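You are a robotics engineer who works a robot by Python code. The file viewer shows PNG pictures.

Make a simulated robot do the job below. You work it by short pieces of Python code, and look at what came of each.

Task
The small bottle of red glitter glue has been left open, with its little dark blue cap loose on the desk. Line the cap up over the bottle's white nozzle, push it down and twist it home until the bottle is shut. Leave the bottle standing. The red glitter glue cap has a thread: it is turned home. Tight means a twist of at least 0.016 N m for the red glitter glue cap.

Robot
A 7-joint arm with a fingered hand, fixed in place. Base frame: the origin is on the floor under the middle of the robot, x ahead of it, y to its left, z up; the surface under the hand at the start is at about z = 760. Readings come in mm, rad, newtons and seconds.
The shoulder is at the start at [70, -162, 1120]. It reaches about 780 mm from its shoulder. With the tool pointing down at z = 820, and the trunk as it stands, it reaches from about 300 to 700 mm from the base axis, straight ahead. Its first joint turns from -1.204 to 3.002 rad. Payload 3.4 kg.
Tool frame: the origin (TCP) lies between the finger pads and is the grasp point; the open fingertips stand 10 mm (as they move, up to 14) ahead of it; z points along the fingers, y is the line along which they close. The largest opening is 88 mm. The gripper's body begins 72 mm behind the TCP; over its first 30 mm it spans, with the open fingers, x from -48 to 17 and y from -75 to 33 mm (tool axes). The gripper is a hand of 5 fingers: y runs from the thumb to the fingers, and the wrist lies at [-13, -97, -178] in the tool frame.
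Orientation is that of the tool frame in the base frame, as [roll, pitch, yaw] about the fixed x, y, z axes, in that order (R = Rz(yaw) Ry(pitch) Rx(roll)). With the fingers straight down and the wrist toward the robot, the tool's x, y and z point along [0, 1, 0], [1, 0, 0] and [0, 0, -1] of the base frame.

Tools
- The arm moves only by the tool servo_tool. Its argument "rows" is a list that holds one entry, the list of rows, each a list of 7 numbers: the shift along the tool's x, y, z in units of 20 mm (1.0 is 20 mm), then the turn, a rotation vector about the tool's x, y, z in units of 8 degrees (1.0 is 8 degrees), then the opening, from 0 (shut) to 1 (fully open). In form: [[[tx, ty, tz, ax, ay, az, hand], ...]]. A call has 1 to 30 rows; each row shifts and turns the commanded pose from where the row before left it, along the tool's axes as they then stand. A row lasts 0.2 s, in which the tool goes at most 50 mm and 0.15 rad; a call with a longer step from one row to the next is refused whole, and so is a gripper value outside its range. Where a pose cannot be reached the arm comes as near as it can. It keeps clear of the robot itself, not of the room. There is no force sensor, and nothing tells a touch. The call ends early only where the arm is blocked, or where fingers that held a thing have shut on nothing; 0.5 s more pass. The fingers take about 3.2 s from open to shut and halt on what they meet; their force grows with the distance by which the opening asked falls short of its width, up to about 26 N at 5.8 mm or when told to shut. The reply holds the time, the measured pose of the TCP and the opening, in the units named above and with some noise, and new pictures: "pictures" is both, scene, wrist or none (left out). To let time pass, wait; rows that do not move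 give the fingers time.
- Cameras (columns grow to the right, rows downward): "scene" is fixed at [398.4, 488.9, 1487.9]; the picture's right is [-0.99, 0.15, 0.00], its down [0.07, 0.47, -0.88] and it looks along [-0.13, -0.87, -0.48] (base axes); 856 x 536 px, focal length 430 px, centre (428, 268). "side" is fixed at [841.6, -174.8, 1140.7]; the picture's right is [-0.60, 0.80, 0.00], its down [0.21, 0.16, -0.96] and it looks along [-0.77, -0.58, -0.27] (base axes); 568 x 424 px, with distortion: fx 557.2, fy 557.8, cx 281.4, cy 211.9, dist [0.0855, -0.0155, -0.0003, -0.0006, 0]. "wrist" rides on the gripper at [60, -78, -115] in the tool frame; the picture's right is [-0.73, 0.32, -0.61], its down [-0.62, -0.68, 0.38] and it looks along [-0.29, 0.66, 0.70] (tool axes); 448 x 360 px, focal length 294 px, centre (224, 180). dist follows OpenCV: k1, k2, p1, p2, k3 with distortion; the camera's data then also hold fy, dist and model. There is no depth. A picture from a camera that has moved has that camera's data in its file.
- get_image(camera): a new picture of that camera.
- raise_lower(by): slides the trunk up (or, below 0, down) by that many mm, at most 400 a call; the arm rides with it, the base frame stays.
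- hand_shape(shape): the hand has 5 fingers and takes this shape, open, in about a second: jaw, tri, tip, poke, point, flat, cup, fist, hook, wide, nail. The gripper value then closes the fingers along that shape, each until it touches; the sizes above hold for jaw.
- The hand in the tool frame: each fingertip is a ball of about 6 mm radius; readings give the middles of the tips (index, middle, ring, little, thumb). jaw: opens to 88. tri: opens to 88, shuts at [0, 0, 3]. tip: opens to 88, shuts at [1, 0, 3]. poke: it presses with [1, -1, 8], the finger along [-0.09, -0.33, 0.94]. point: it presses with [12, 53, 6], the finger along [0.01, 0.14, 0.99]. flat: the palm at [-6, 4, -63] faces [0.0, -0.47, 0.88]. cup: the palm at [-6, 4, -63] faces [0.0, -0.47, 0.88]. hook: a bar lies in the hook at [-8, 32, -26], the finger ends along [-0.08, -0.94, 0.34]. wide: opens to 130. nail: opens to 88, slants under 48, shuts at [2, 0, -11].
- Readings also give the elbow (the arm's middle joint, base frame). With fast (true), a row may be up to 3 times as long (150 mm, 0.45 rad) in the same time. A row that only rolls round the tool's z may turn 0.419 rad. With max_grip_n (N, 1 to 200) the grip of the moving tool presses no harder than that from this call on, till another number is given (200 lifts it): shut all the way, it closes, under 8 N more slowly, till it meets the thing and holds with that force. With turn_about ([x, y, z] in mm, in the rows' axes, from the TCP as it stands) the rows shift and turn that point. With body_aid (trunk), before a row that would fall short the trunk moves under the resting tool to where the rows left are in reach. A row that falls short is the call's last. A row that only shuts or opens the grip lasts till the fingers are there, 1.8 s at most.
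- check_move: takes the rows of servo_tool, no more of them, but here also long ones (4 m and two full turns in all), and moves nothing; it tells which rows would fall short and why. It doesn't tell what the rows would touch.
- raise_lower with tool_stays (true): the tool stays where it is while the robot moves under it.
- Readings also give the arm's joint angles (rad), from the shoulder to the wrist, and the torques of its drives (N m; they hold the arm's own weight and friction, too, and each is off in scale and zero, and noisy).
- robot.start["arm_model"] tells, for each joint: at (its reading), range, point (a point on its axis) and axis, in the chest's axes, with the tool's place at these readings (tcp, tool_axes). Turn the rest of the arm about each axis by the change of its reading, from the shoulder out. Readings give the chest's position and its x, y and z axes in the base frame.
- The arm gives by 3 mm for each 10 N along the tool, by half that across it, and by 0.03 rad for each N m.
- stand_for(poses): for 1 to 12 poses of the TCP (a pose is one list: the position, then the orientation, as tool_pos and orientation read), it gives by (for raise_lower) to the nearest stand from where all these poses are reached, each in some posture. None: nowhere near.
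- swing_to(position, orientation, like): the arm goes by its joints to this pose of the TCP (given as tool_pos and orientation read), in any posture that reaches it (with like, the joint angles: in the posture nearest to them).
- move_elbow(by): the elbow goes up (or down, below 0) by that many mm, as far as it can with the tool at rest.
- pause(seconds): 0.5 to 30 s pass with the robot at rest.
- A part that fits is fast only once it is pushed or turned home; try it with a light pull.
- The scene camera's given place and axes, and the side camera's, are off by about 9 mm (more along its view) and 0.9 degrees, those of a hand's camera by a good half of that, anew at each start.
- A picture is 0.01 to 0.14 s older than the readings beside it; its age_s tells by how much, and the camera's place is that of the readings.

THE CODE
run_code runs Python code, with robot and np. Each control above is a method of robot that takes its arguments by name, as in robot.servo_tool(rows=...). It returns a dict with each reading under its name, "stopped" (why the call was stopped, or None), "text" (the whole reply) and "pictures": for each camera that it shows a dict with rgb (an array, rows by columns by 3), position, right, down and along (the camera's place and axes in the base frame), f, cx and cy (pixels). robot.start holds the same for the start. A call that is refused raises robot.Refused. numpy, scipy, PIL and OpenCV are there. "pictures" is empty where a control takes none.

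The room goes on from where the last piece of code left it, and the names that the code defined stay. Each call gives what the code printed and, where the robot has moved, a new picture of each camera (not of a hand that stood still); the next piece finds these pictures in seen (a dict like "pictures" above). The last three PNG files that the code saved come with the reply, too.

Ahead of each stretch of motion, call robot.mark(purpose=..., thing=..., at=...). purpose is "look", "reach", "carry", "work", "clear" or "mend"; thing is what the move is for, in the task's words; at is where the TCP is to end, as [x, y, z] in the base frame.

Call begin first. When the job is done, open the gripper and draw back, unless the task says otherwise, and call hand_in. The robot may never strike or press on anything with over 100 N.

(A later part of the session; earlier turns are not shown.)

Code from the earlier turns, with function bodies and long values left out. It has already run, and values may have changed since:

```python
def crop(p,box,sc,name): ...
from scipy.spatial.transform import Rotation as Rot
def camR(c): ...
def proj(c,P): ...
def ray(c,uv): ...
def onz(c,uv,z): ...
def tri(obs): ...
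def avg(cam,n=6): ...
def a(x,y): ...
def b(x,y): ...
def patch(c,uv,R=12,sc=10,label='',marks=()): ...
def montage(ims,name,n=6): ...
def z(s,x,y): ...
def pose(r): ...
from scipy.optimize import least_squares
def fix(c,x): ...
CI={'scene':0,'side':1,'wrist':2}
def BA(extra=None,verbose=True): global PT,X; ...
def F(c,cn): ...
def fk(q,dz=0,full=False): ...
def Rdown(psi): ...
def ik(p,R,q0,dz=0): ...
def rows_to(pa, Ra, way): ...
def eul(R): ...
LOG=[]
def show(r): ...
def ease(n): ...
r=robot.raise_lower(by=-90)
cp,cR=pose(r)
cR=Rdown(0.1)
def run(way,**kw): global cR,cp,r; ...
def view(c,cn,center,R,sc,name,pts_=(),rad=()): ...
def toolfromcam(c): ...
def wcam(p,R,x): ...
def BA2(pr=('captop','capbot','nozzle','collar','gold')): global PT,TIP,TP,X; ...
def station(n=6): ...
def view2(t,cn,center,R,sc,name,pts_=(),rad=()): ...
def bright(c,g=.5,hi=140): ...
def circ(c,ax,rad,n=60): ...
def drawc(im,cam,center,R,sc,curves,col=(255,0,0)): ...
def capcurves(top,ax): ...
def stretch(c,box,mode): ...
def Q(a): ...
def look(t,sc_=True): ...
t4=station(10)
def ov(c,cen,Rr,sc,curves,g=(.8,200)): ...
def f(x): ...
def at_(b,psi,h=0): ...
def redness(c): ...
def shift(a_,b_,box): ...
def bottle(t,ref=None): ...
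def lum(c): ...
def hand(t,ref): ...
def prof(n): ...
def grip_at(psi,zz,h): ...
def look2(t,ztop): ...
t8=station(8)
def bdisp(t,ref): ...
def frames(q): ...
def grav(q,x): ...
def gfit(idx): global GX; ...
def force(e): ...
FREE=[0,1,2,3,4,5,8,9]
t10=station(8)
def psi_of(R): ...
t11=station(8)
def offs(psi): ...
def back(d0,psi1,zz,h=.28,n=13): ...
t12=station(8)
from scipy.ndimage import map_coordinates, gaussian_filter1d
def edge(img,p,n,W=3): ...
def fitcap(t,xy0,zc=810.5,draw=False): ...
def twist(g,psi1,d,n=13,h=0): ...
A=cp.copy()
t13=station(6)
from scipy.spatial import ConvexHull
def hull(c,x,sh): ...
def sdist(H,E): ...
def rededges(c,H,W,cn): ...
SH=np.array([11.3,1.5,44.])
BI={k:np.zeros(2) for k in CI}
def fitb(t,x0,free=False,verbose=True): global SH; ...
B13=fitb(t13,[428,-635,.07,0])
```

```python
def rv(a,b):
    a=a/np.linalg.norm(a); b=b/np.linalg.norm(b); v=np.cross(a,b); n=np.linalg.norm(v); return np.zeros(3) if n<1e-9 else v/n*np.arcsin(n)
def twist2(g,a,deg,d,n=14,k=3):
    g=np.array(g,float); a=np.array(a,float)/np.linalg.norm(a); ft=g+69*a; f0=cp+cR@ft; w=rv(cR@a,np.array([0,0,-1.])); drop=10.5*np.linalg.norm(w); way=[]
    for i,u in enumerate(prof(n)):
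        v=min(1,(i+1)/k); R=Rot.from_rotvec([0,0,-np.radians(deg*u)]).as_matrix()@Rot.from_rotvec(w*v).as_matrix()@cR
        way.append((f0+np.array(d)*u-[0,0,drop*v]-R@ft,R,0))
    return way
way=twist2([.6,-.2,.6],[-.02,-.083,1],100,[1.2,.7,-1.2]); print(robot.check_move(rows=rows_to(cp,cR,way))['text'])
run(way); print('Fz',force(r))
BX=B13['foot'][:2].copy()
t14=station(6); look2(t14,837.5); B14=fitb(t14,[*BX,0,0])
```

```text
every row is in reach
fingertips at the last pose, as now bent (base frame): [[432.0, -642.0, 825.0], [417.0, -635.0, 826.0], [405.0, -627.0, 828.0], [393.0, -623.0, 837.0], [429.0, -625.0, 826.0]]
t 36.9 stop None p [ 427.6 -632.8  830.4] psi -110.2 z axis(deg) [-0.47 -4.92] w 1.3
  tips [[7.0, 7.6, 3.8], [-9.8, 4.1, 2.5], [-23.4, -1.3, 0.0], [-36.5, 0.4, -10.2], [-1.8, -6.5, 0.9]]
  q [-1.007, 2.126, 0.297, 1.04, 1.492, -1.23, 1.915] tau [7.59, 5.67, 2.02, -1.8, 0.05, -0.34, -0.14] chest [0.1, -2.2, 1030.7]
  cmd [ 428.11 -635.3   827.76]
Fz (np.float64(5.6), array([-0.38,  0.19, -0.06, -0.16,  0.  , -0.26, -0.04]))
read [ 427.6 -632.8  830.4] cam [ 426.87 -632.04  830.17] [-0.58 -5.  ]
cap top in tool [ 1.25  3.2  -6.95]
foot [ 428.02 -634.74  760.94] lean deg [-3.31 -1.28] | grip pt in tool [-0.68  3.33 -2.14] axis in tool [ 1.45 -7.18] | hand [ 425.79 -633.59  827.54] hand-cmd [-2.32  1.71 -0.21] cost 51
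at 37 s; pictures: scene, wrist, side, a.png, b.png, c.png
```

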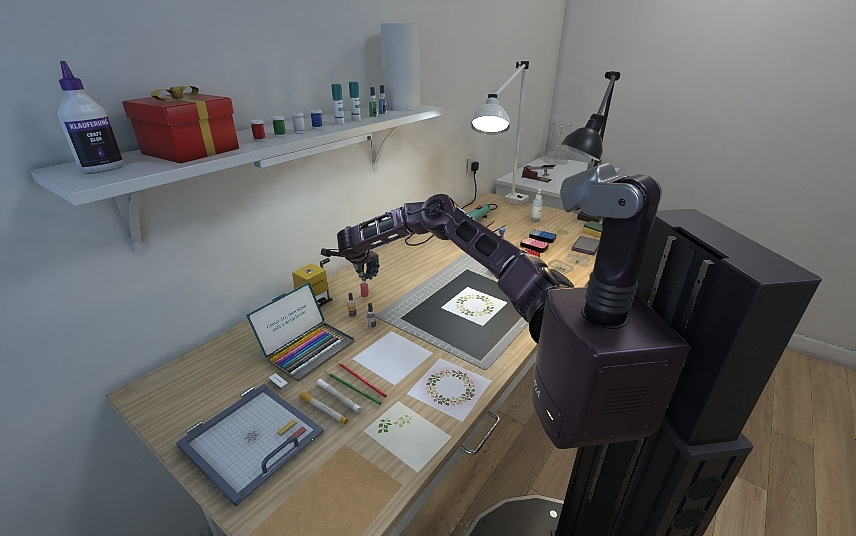

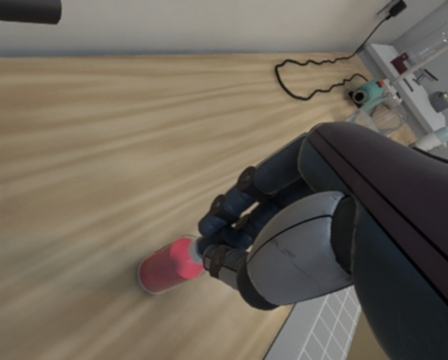

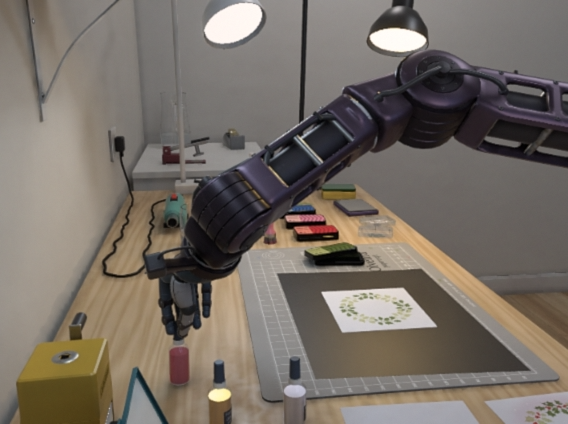

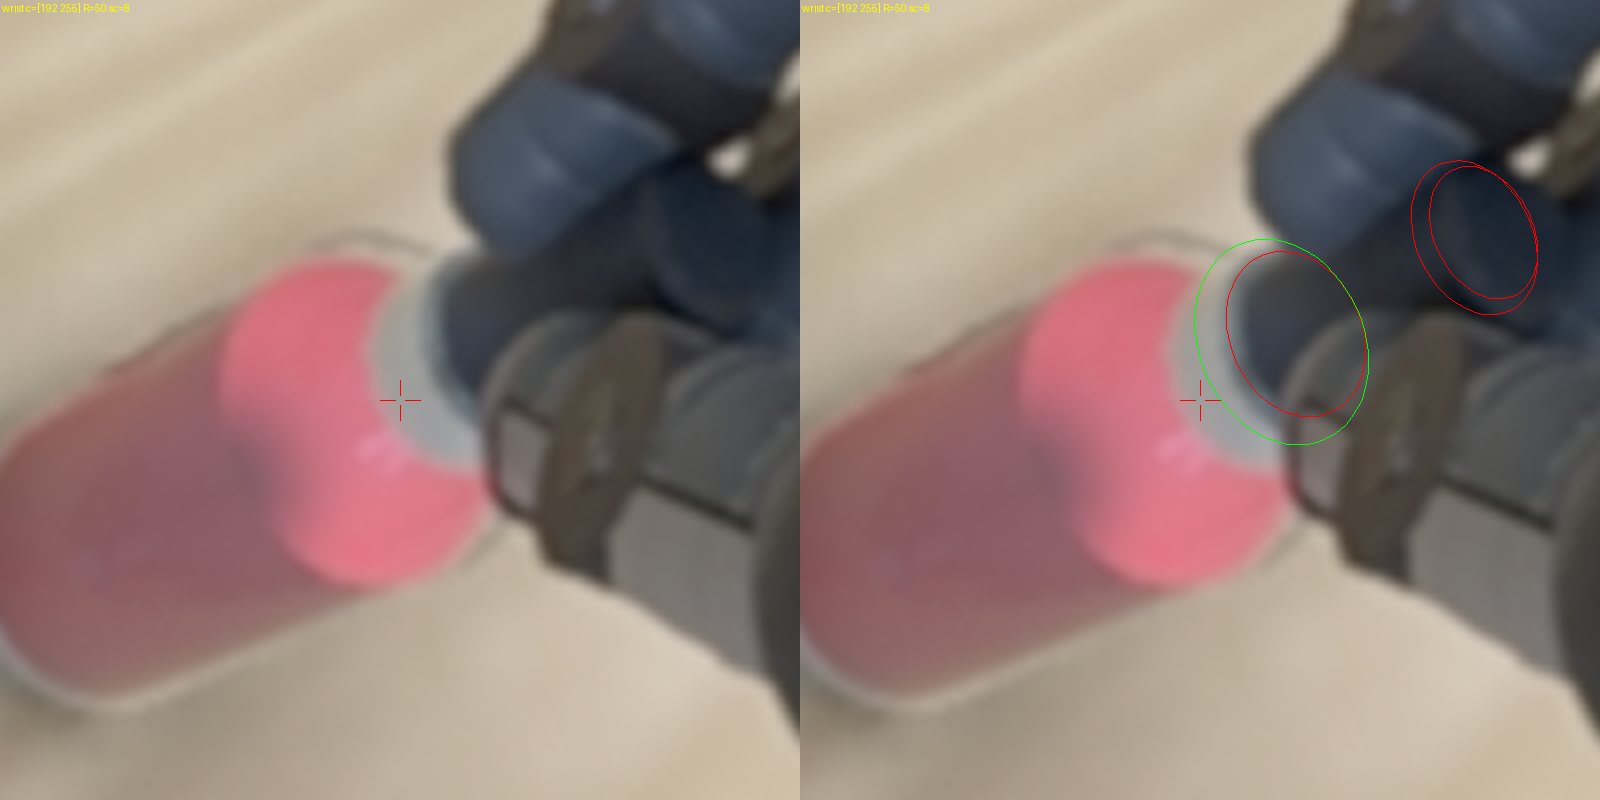

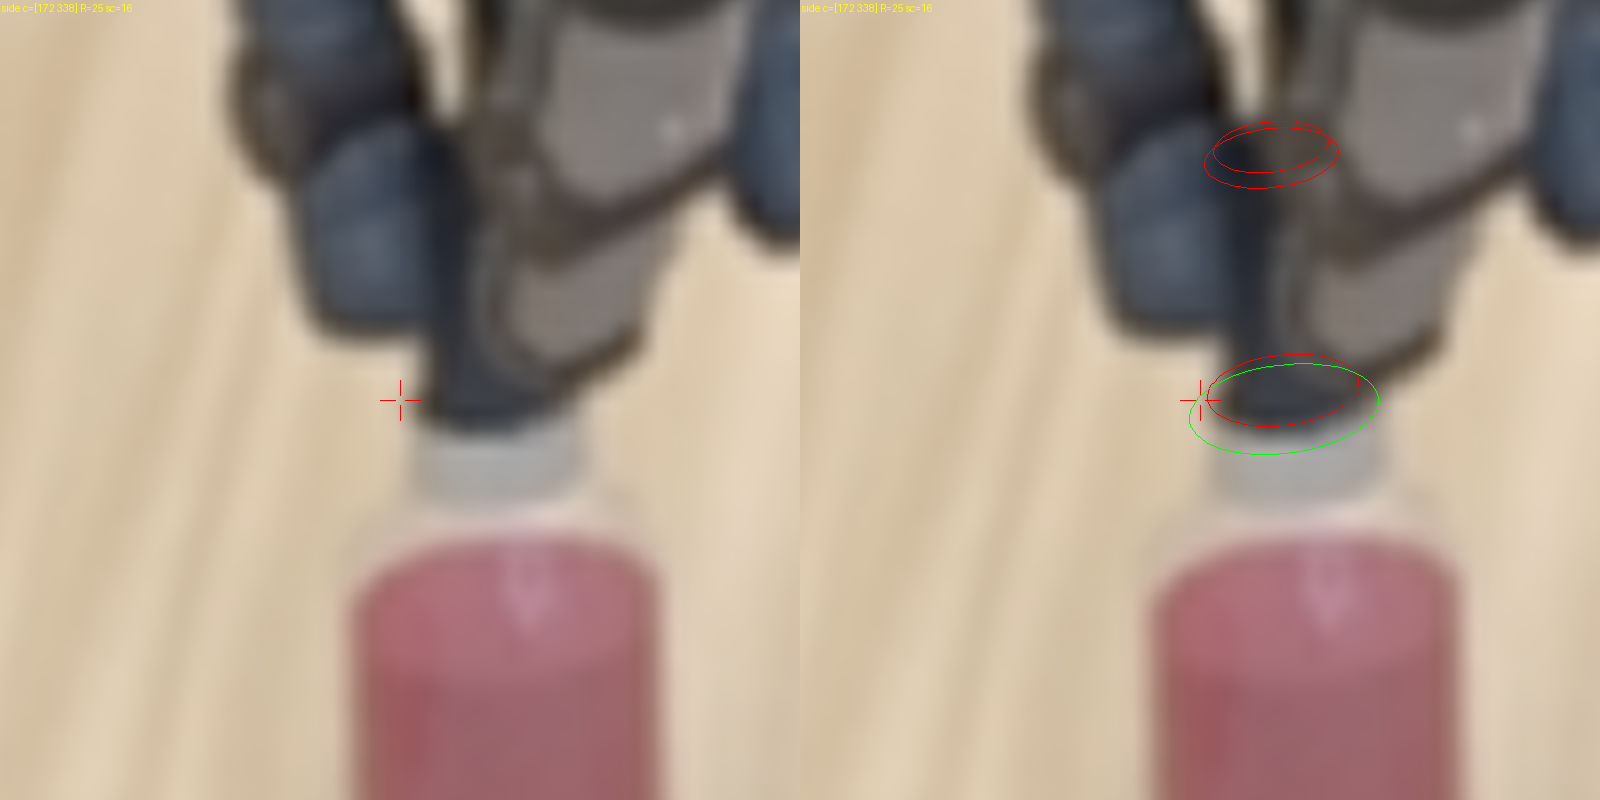

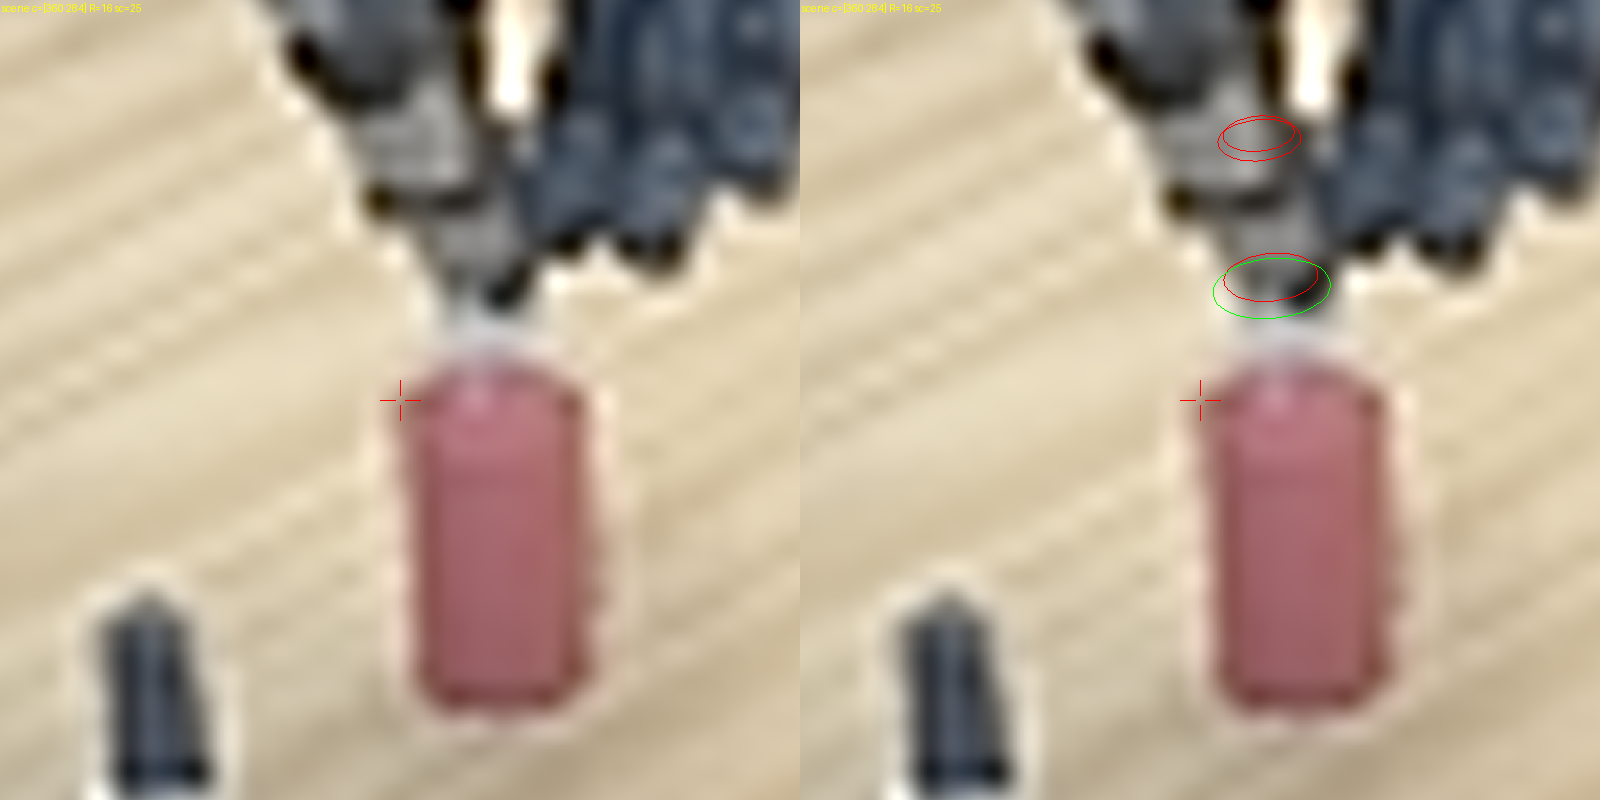

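```python
BX=np.array([428.0,-634.7]); G=np.array([1.6,2.0,0]); AX=np.array([0,-.07,1.])
def offs(psi): u=(-10-psi)/100; return np.array([-.6,.7,.4])*(1-u)+np.array([-1.8,1.7,.4])*u
def grip_at(psi,zz,h): R=Rdown(psi)@Q(AX); return (np.r_[BX,zz]-R@G-offs(psi),R,h)
def back(d0,psi1,zz,h=.28,n=13):
    A=cp+d0; ps=psi_of(cR); p,R,_=grip_at(ps,zz,0); e=A-p; w=Rot.from_matrix(R.T@cR).as_rotvec()
    way=[(A,cR,0),(A,cR,h)]
    for u in prof(n):
        p,R,_=grip_at(ps+(psi1-ps)*u,zz,h); way.append((p+e*(1-u),R@Rot.from_rotvec(w*(1-u)).as_matrix(),h))
    return way
robot.mark(purpose='reach',thing='little dark blue cap: new grip for the next twist',at=[426,-636,832])
way=back(np.array([2.8,1.0,1.6]),-10,832.3); print(robot.check_move(rows=rows_to(cp,cR,way))['text'])
run(way); print('Fz',force(r)); FREE.append(len(LOG)-1); gfit(FREE)
t15=station(8); look2(t15,837.1); B15=fitb(t15,[*BX,0,0]); fitcap(t15,B15['foot'][:2]); fitcap(t15,PT['gold'][:2]);
```

```text
every row is in reach
fingertips at the last pose, as now bent (base frame): [[435.0, -630.0, 829.0], [428.0, -646.0, 829.0], [421.0, -658.0, 832.0], [420.0, -671.0, 842.0], [419.0, -636.0, 831.0]]
t 41.3 stop None p [ 425.4 -633.8  832.7] psi -10.0 z axis(deg) [ 3.72 -0.54] w 26.5
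  tips [[5.2, 17.9, 3.2], [-9.5, 18.9, 3.0], [-22.6, 18.3, -0.4], [-36.0, 20.0, -10.1], [-0.1, -19.0, 2.1]]
  q [0.255, 1.48, -0.182, 1.019, 1.747, -0.927, -0.454] tau [5.68, 14.33, 4.39, 0.35, 0.11, 0.31, -0.06] chest [1.1, -3.4, 1029.2]
  cmd [ 426.36 -636.63  831.76]
Fz (np.float64(0.8), array([ 0.71, -0.46,  0.07, -0.27, -0.01, -0.07, -0.01]))
read [ 425.4 -633.8  832.7] cam [ 426.67 -633.31  833.9 ] [ 3.86 -0.59]
cap top in tool [-0.78  2.38 -3.65]
foot [ 426.57 -649.4   760.86] lean deg [0.72 3.09] | grip pt in tool [0.32 8.38 4.21] axis in tool [-3.26 -4.01] | hand [ 418.85 -644.52  833.51] hand-cmd [-7.5  -7.89  1.75] cost 152
fit [ 431.16 -652.54  809.67  832.3     6.9     5.61    4.3 ] rms 0.2 tool [-17.82   8.22   1.52]
fit [ 463.42 -532.76  817.29  838.3     6.9     5.95    4.3 ] rms 0.1 tool [105.72  19.85  -3.5 ]
at 41 s; pictures: scene, wrist, side, a.png, b.png, c.png
```

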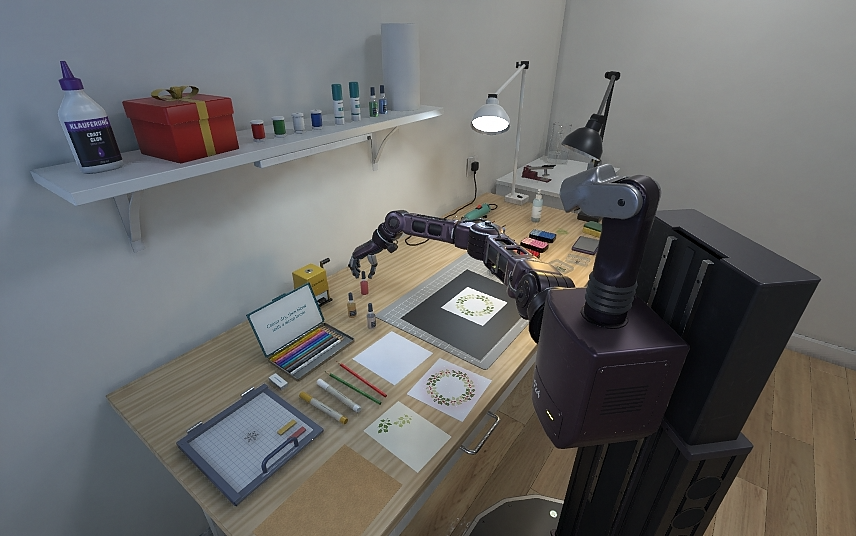

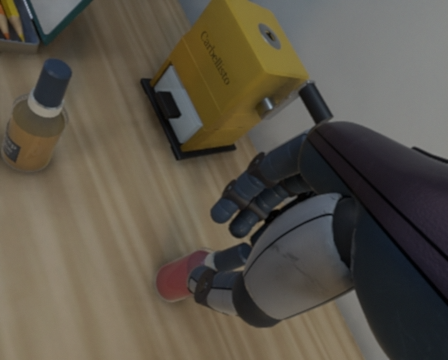

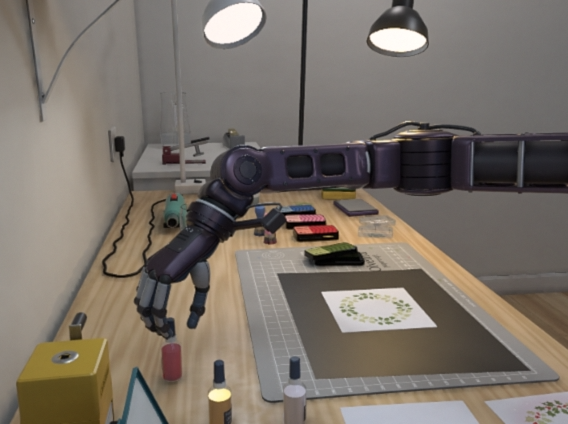

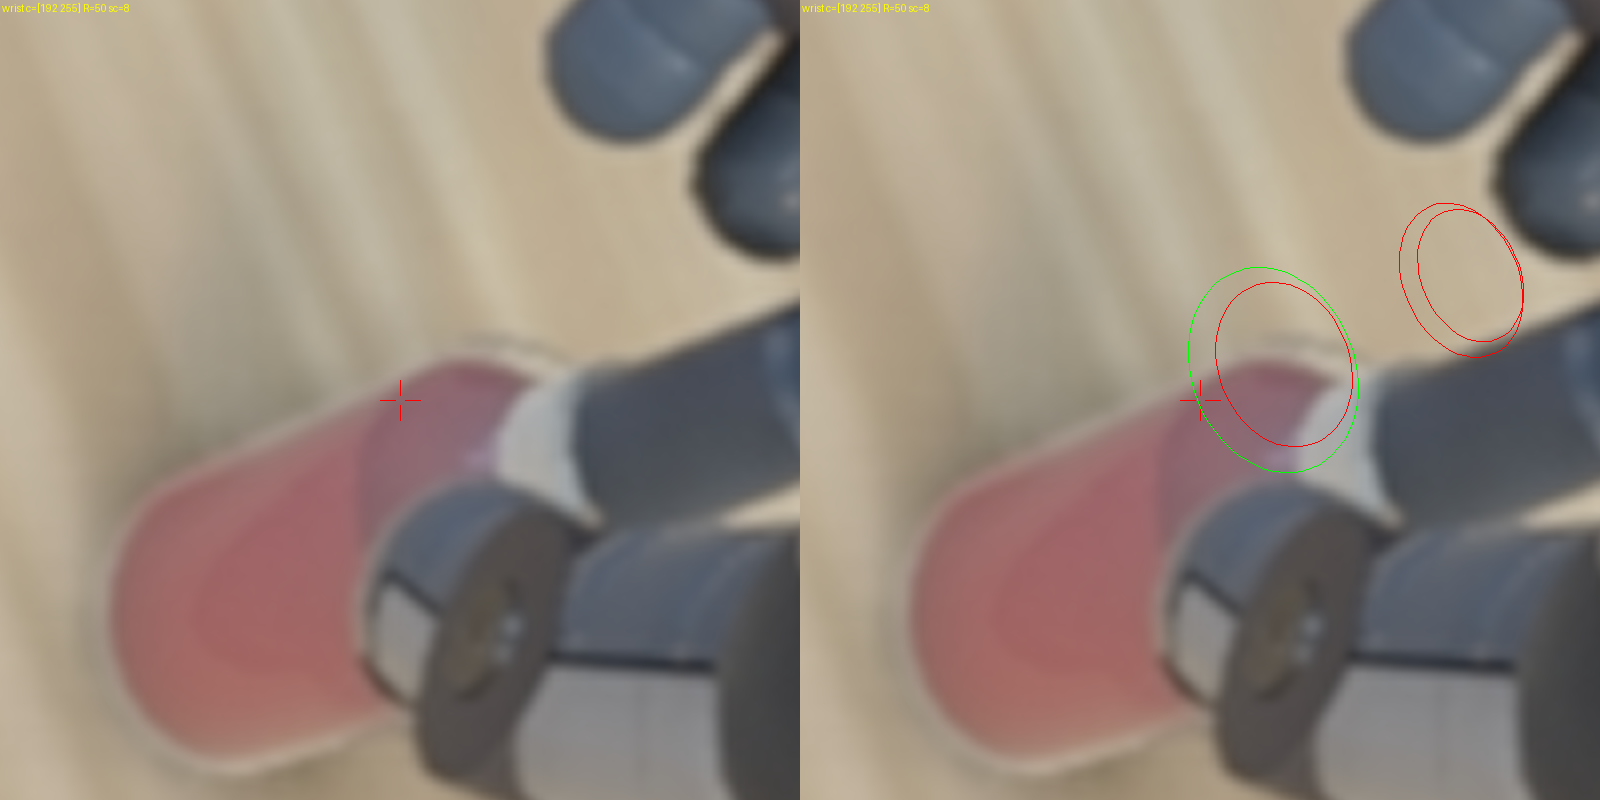

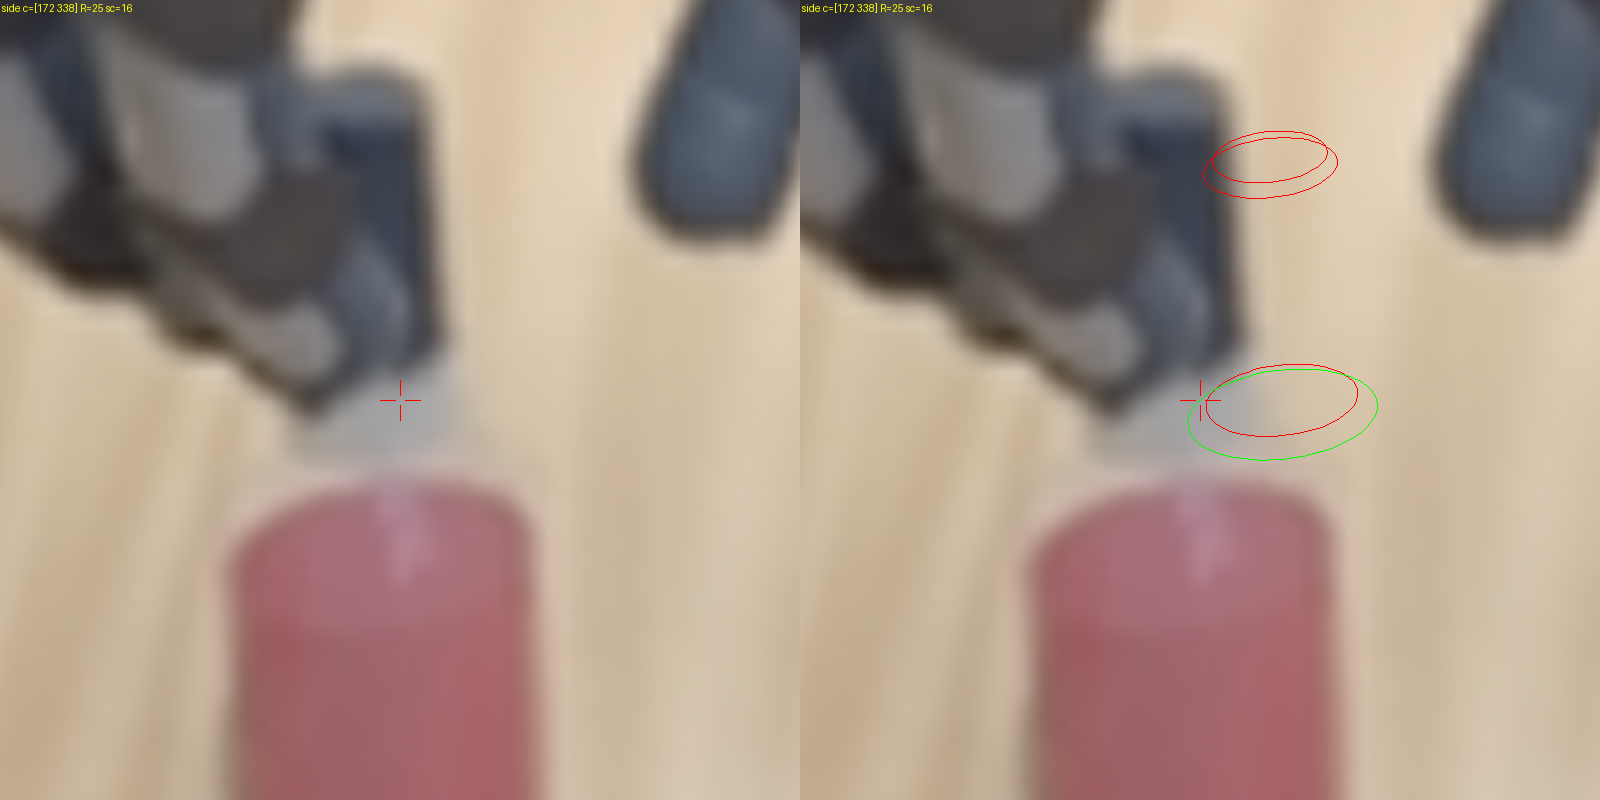

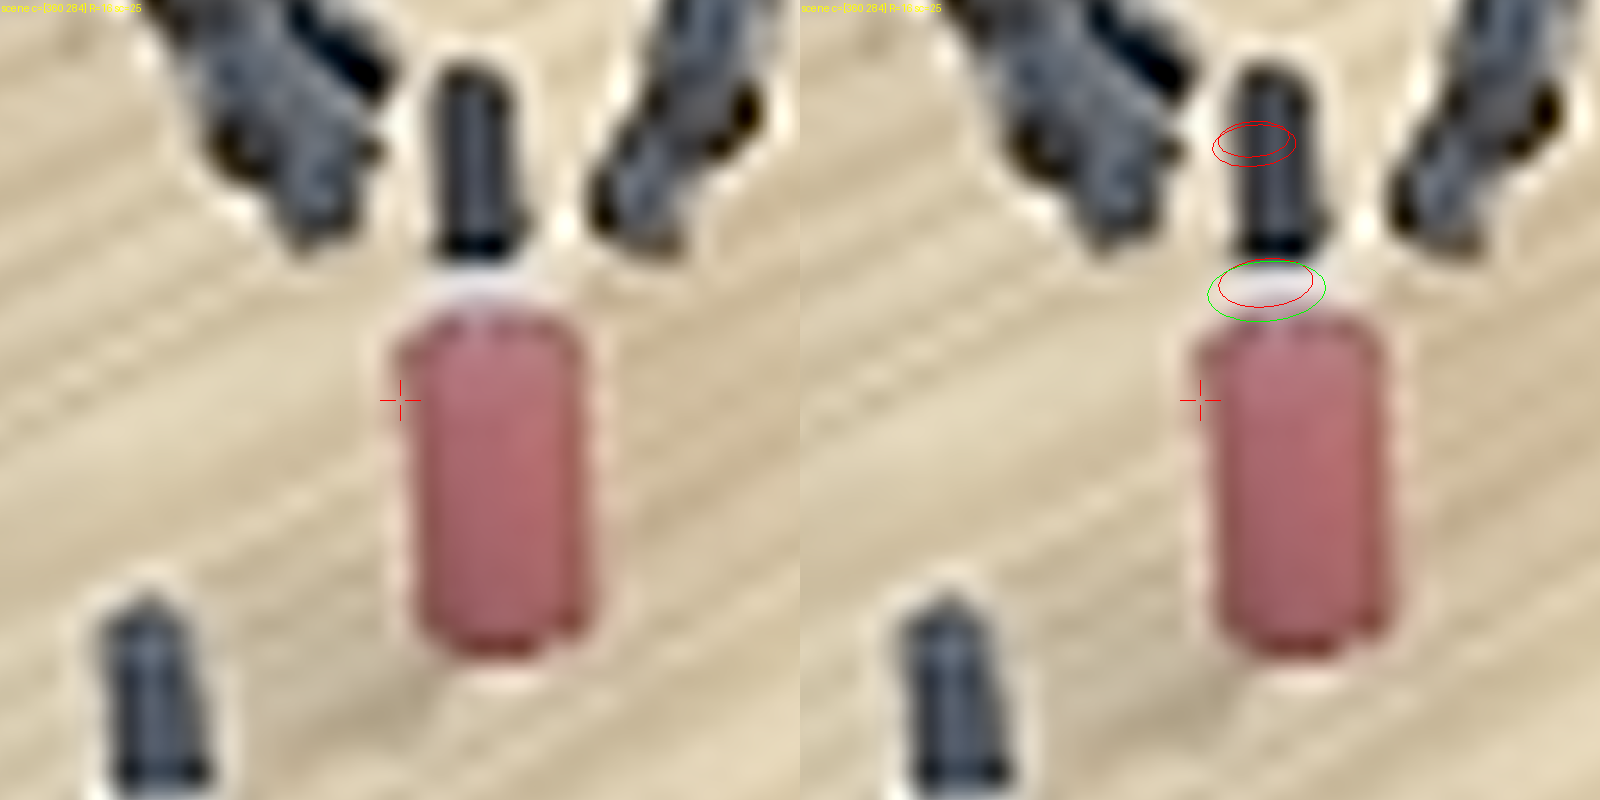

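```python
B15=fitb(t15,[426,-650,0,0]); im=fitcap(t15,B15['foot'][:2])
print(r['elbow'],[e['elbow'] for e in LOG[-4:]])
montage([im,patch(bright(t15['S']['side'],.8,200),(172,352),R=35,sc=6),patch(bright(t15['S']['wrist'],.7,200),(205,265),R=52,sc=4)],'a.png',3)
```

```text
foot [ 426.59 -649.12  760.42] lean deg [-0.56  0.29] | grip pt in tool [-13.24   2.17   3.57] axis in tool [-0.29 -3.23] | hand [ 425.81 -635.31  832.86] hand-cmd [-0.54  1.32  1.1 ] cost 38
fit [ 427.41 -648.03  816.73  837.48    6.9     5.6     4.3 ] rms 0.26 tool [-14.02   4.11  -3.93]
[105.1, -471.2, 1001.0] [[135.7, -467.0, 1058.7], [135.7, -463.4, 1056.6], [227.8, -419.9, 1096.4], [105.1, -471.2, 1001.0]]
at 41 s; pictures: a.png
```

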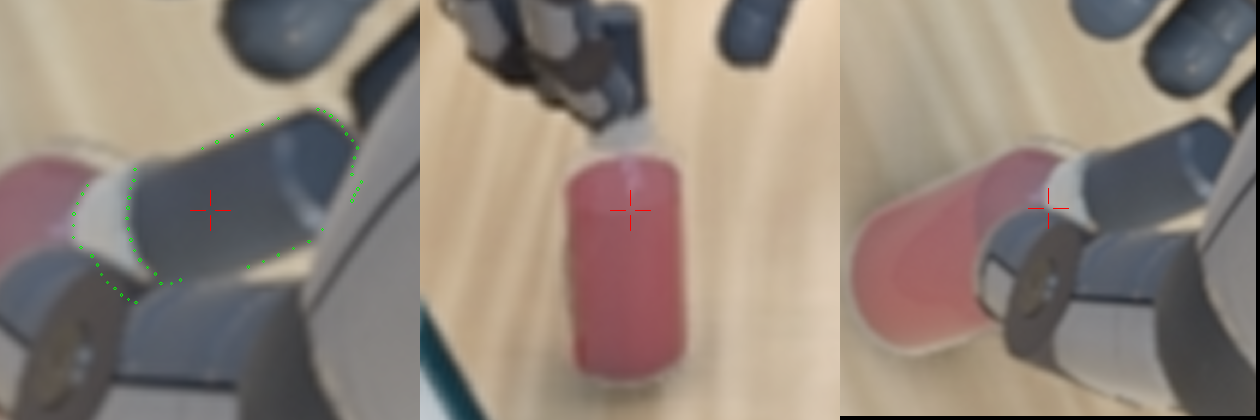

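```python
BX=np.array([426.4,-649.1])
robot.mark(purpose='mend',thing='little dark blue cap: centre the hand on it after the bottle slid',at=[424,-650,832])
A=cp.copy(); d=Rdown(-10)@np.array([-15.1,.6,.2])
run([(A+d*u,cR,.28) for u in ease(4)]); FREE.append(len(LOG)-1); gfit(FREE); print('Fz',force(r))
def look2(t,ztop):
    ims=[patch(bright(t['C']['wrist'],.7,200),(187,255),R=55,sc=7),patch(bright(t['C']['side'],.7,200),np.round(proj(t['C']['side'],np.r_[BX,803])[0]),R=38.5,sc=10) if False else patch(bright(t['C']['side'],.7,200),np.round(proj(t['C']['side'],np.r_[BX,798])[0]),R=35,sc=11)]
    montage(ims,'a.png',2); patch(bright(t['C']['scene'],.7,200),np.round(proj(t['C']['scene'],np.r_[BX,803])[0]),R=16,sc=18).save('b.png')
t16=station(8); look2(t16,837.1); B16=fitb(t16,[*BX,0,0]); montage([fitcap(t16,B16['foot'][:2]),fitcap(t16,PT['gold'][:2])],'c.png',2)
```

```text
t 42.5 stop None p [ 424.  -650.4  831.3] psi -10.0 z axis(deg) [ 3.74 -0.42] w 26.5
  tips [[5.2, 17.9, 3.2], [-9.5, 18.9, 3.0], [-22.6, 18.3, -0.4], [-36.0, 20.0, -10.1], [-0.1, -19.0, 2.1]]
  q [0.438, 1.403, -0.208, 0.899, 1.648, -1.025, -0.538] tau [5.92, 13.63, 4.01, 1.09, 0.11, 0.38, -0.03] chest [1.3, -3.6, 1029.2]
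  cmd [ 424.33 -651.6   831.56]
Fz (np.float64(0.3), array([ 0.36, -0.17, -0.03, -0.1 , -0.05,  0.  ,  0.02]))
read [ 424.  -650.4  831.3] cam [ 424.3  -650.01  831.52] [ 3.8  -0.52]
foot [ 426.68 -649.05  760.45] lean deg [-0.82  0.1 ] | grip pt in tool [2.49 0.72 1.49] axis in tool [-0.14 -2.97] | hand [ 424.46 -651.25  830.88] hand-cmd [ 0.14  0.35 -0.68] cost 46
fit [ 426.07 -648.49  815.39  838.63    6.9     5.86    4.3 ] rms 0.1 tool [ 2.04  2.07 -7.09]
fit [ 462.6  -534.28  817.29  838.15    6.9     5.93    4.3 ] rms 0.1 tool [120.83  18.29  -5.15]
at 42 s; pictures: scene, wrist, side, a.png, b.png, c.png
```

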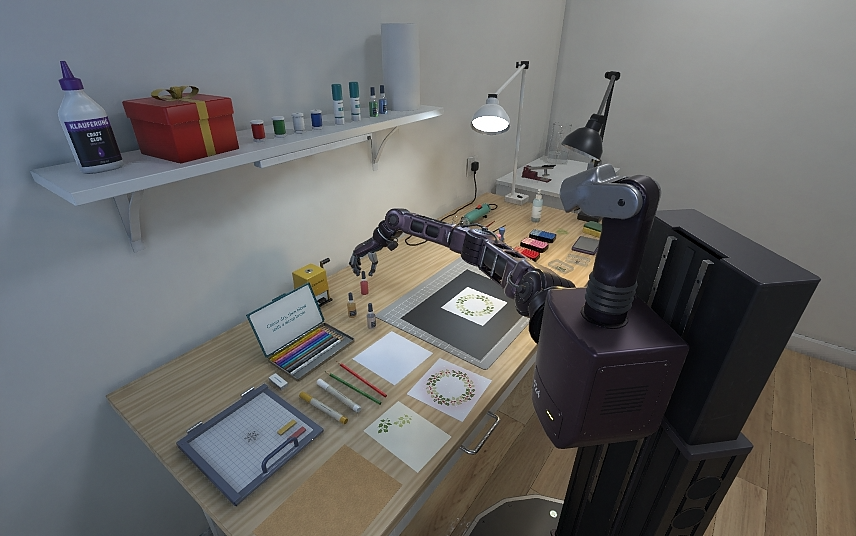

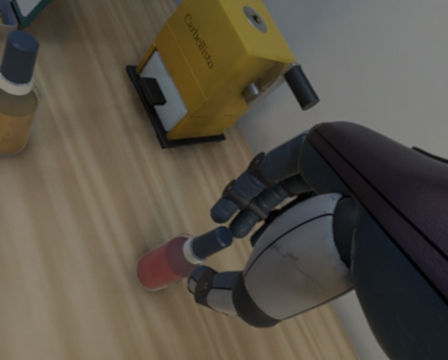

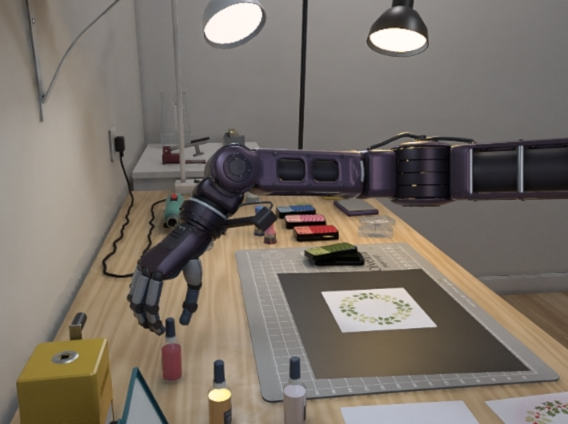

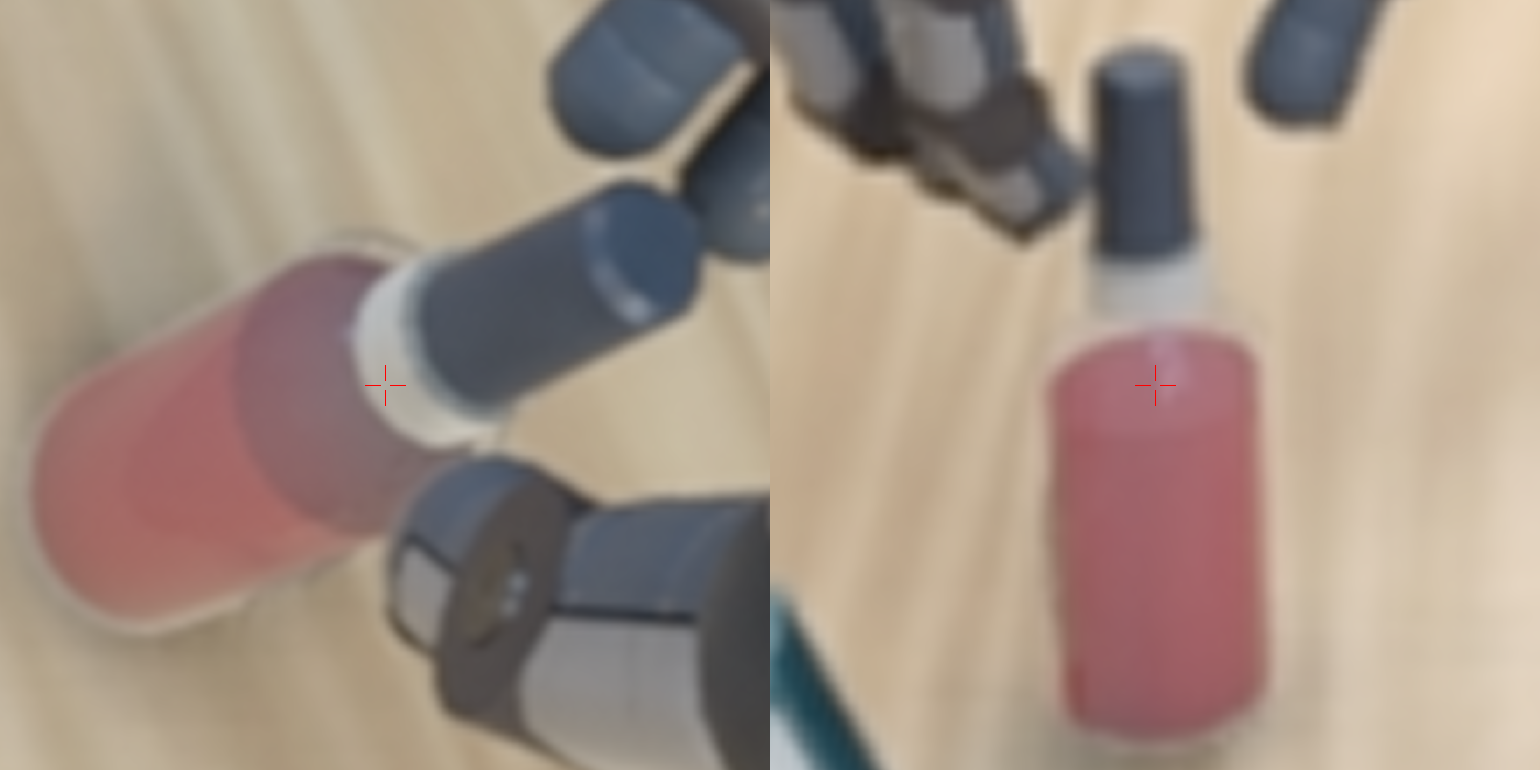

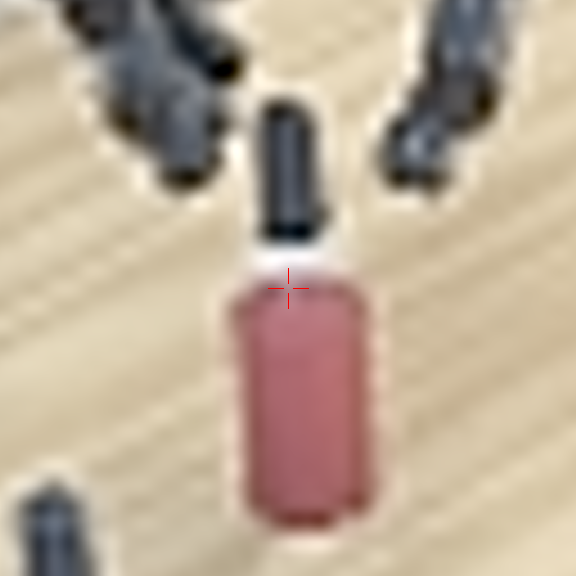

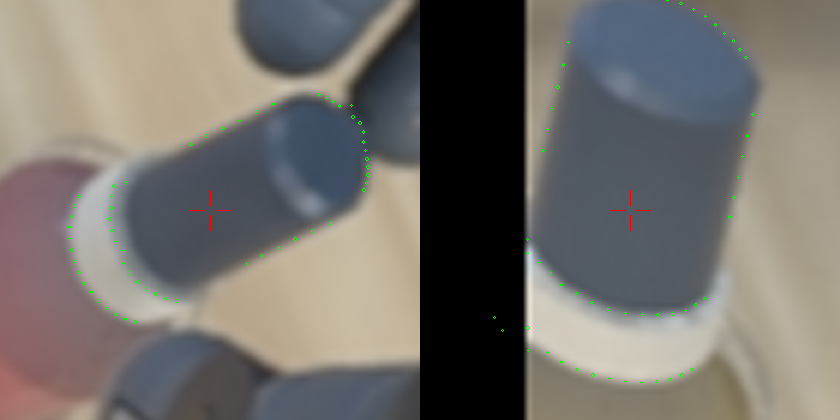

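```python
robot.mark(purpose='work',thing='little dark blue cap: press and twist it tight',at=[426,-647,829])
A=cp.copy()+[0,0,.8]; run([(A,cR,.2),(A,cR,0)],max_grip_n=7)
t17=station(4); B17=fitb(t17,[*BX,0,0])
if np.linalg.norm(B17['lean'])<.07:
    run([(A-[0,0,dz],cR,0) for dz in(1.5,3,4.5)],max_grip_n=14); print('Fz',force(r))
    t17=station(6); B17=fitb(t17,[*B17['foot'][:2],*B17['lean']])
look2(t17,0)
```

```text
t 44.6 stop None p [ 423.4 -650.2  832.6] psi -10.1 z axis(deg) [ 3.72 -0.54] w 3.7
  tips [[6.2, 10.4, 2.9], [-9.4, 5.1, 2.8], [-22.6, 1.4, 1.4], [-35.8, 3.9, -9.7], [0.1, -8.8, 2.1]]
  q [0.44, 1.405, -0.208, 0.899, 1.646, -1.028, -0.536] tau [5.53, 13.7, 4.2, 1.16, 0.19, 0.42, -0.06] chest [1.2, -3.6, 1029.1]
  cmd [ 424.33 -651.6   832.36]
read [ 423.4 -650.2  832.6] cam [ 424.01 -649.86  833.73] [ 3.81 -0.6 ]
foot [ 424.81 -650.22  760.44] lean deg [-0.73 -0.  ] | grip pt in tool [ 1.7  -0.56  1.43] axis in tool [ 0.03 -3.09] | hand [ 424.09 -651.98  830.9 ] hand-cmd [-0.23 -0.37 -1.46] cost 40
t 45.7 stop None p [ 422.7 -650.7  831.2] psi -10.0 z axis(deg) [ 4.06 -0.6 ] w 3.2
  tips [[6.2, 10.4, 2.9], [-9.1, 4.4, 1.7], [-22.6, 1.4, 1.4], [-34.5, 3.2, -9.9], [0.1, -6.3, 2.0]]
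  q [0.436, 1.4, -0.204, 0.894, 1.648, -1.021, -0.543] tau [4.17, 10.65, 2.41, 0.69, -0.11, -0.14, -0.12] chest [-0.0, -2.1, 1028.8]
  cmd [ 424.33 -651.6   827.86]
Fz (np.float64(6.0), array([ 0.6 , -0.67,  0.15, -0.  ,  0.06, -0.02, -0.03]))
read [ 422.7 -650.7  831.2] cam [ 423.78 -650.52  831.86] [ 4.04 -0.7 ]
foot [ 424.97 -650.19  760.35] lean deg [-0.19  0.09] | grip pt in tool [ 2.12  0.46 -0.36] axis in tool [-0.12 -3.9 ] | hand [ 423.95 -652.09  828.96] hand-cmd [-0.38 -0.48  1.1 ] cost 40
at 46 s; pictures: scene, wrist, side, a.png, b.png
```

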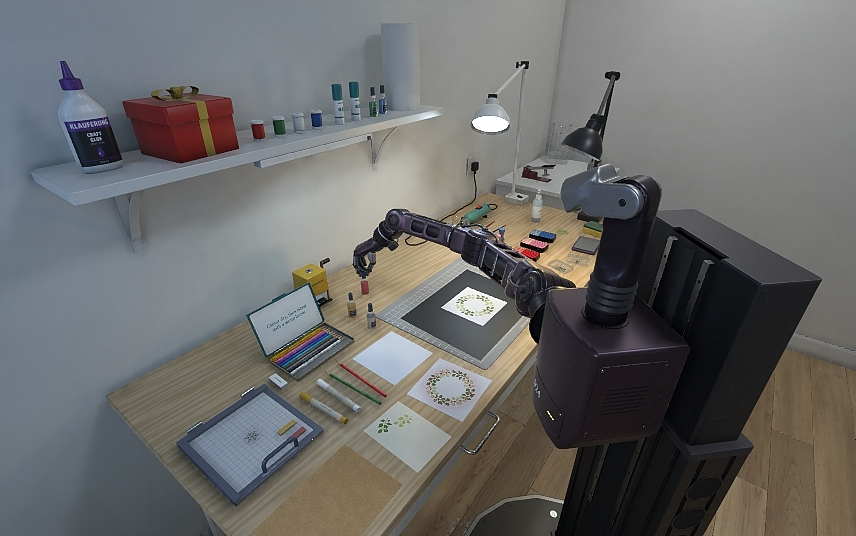

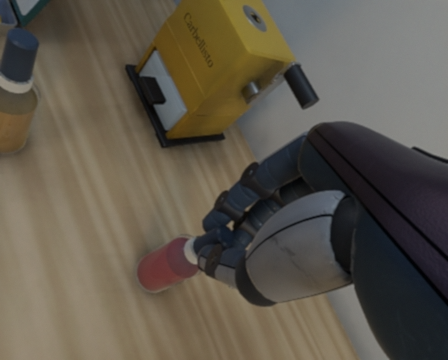

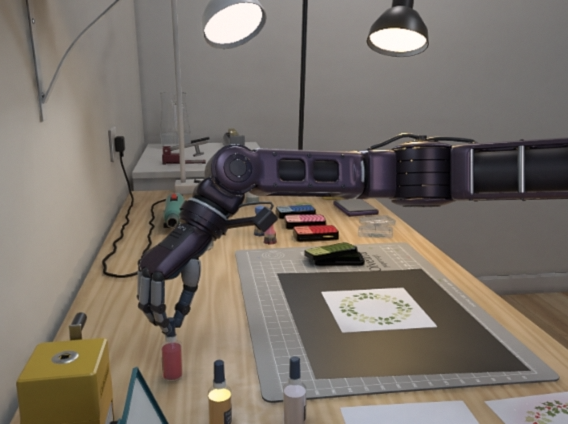

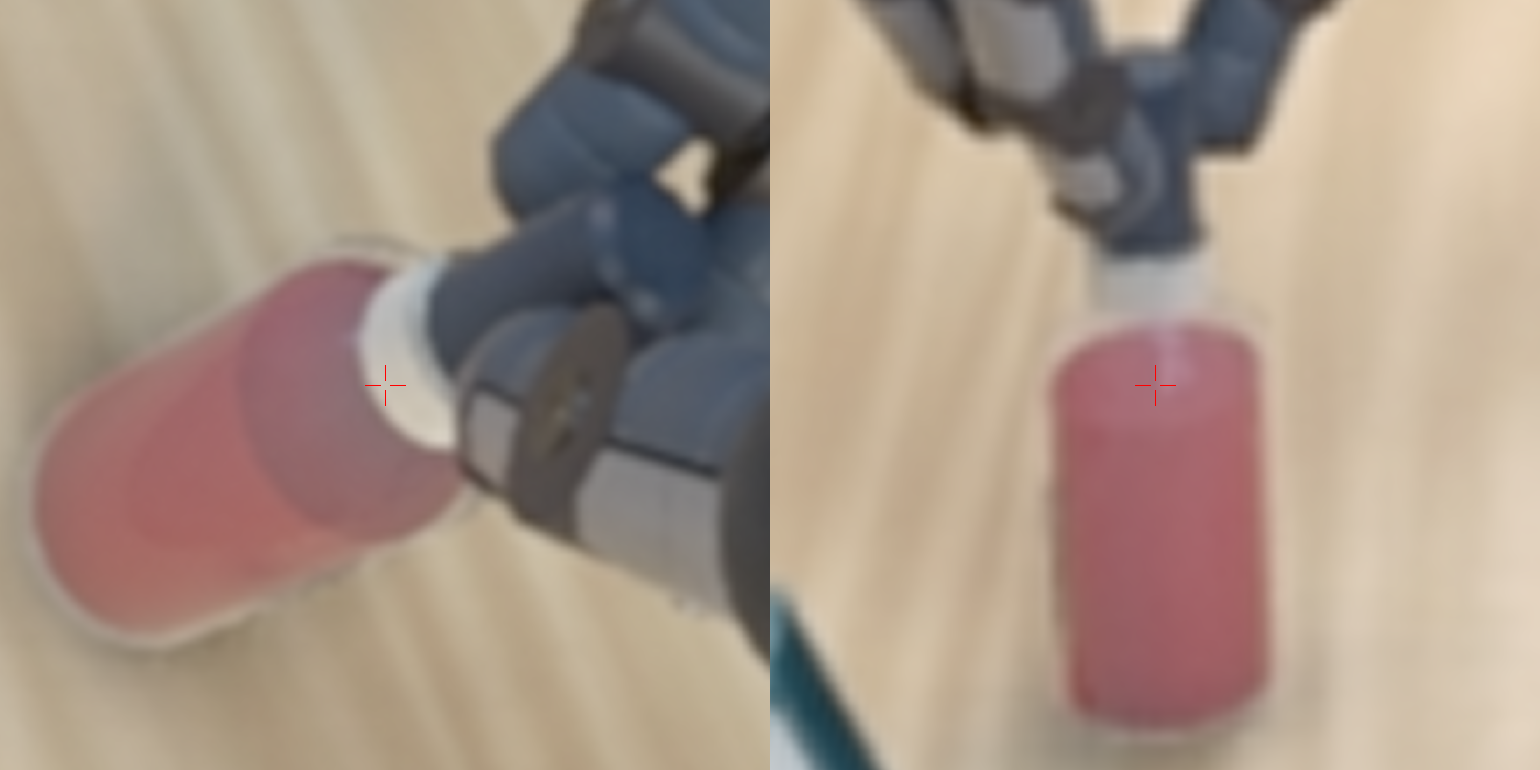

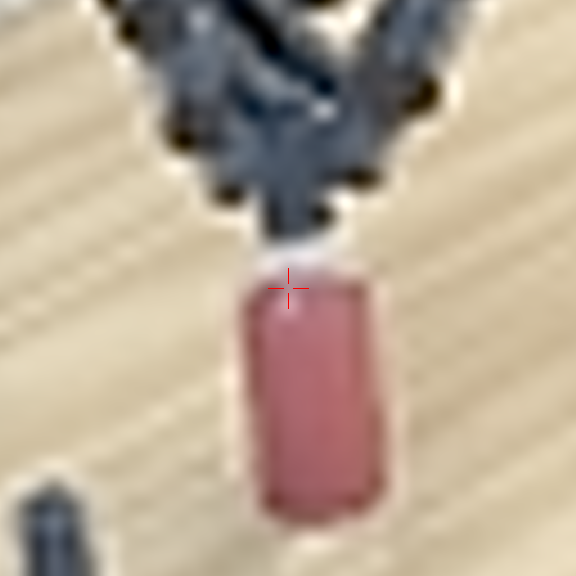

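```python
BX=B17['foot'][:2].copy()
way=twist2([1.2,1.5,0],cR.T@[0,0,-1.],60,[0,0,-1.3],n=11); print(robot.check_move(rows=rows_to(cp,cR,way))['text'])
run(way); print('Fz',force(r))
t18=station(6); B18=fitb(t18,[*BX,0,0]); look2(t18,0)
```

```text
every row is in reach
fingertips at the last pose, as now bent (base frame): [[433.0, -656.0, 824.0], [417.0, -655.0, 825.0], [403.0, -658.0, 826.0], [392.0, -662.0, 837.0], [422.0, -642.0, 824.0]]
t 48.5 stop None p [ 424.1 -647.2  830.9] psi -70.0 z axis(deg) [ 1.49 -3.76] w 2.5
  tips [[6.2, 10.1, 4.4], [-10.0, 2.6, 1.9], [-22.6, 1.4, 1.4], [-34.5, 3.2, -9.9], [-0.7, -5.7, 0.8]]
  q [0.45, 1.344, -0.248, 1.279, 0.709, -1.316, 1.026] tau [4.54, 10.68, 3.18, 0.95, -0.1, -0.19, -0.08] chest [0.4, -1.9, 1028.8]
  cmd [ 424.37 -649.69  826.56]
Fz (np.float64(5.0), array([-0.23,  0.08,  0.05,  0.21, -0.07, -0.1 ,  0.01]))
read [ 424.1 -647.2  830.9] cam [ 424.29 -647.04  831.1 ] [ 1.47 -3.82]
foot [ 425.39 -649.95  760.58] lean deg [-0.69 -1.3 ] | grip pt in tool [ 0.51  2.52 -1.14] axis in tool [ 1.   -5.06] | hand [ 423.26 -649.42  828.26] hand-cmd [-1.11  0.27  1.7 ] cost 52
at 48 s; pictures: scene, wrist, side, a.png, b.png
```

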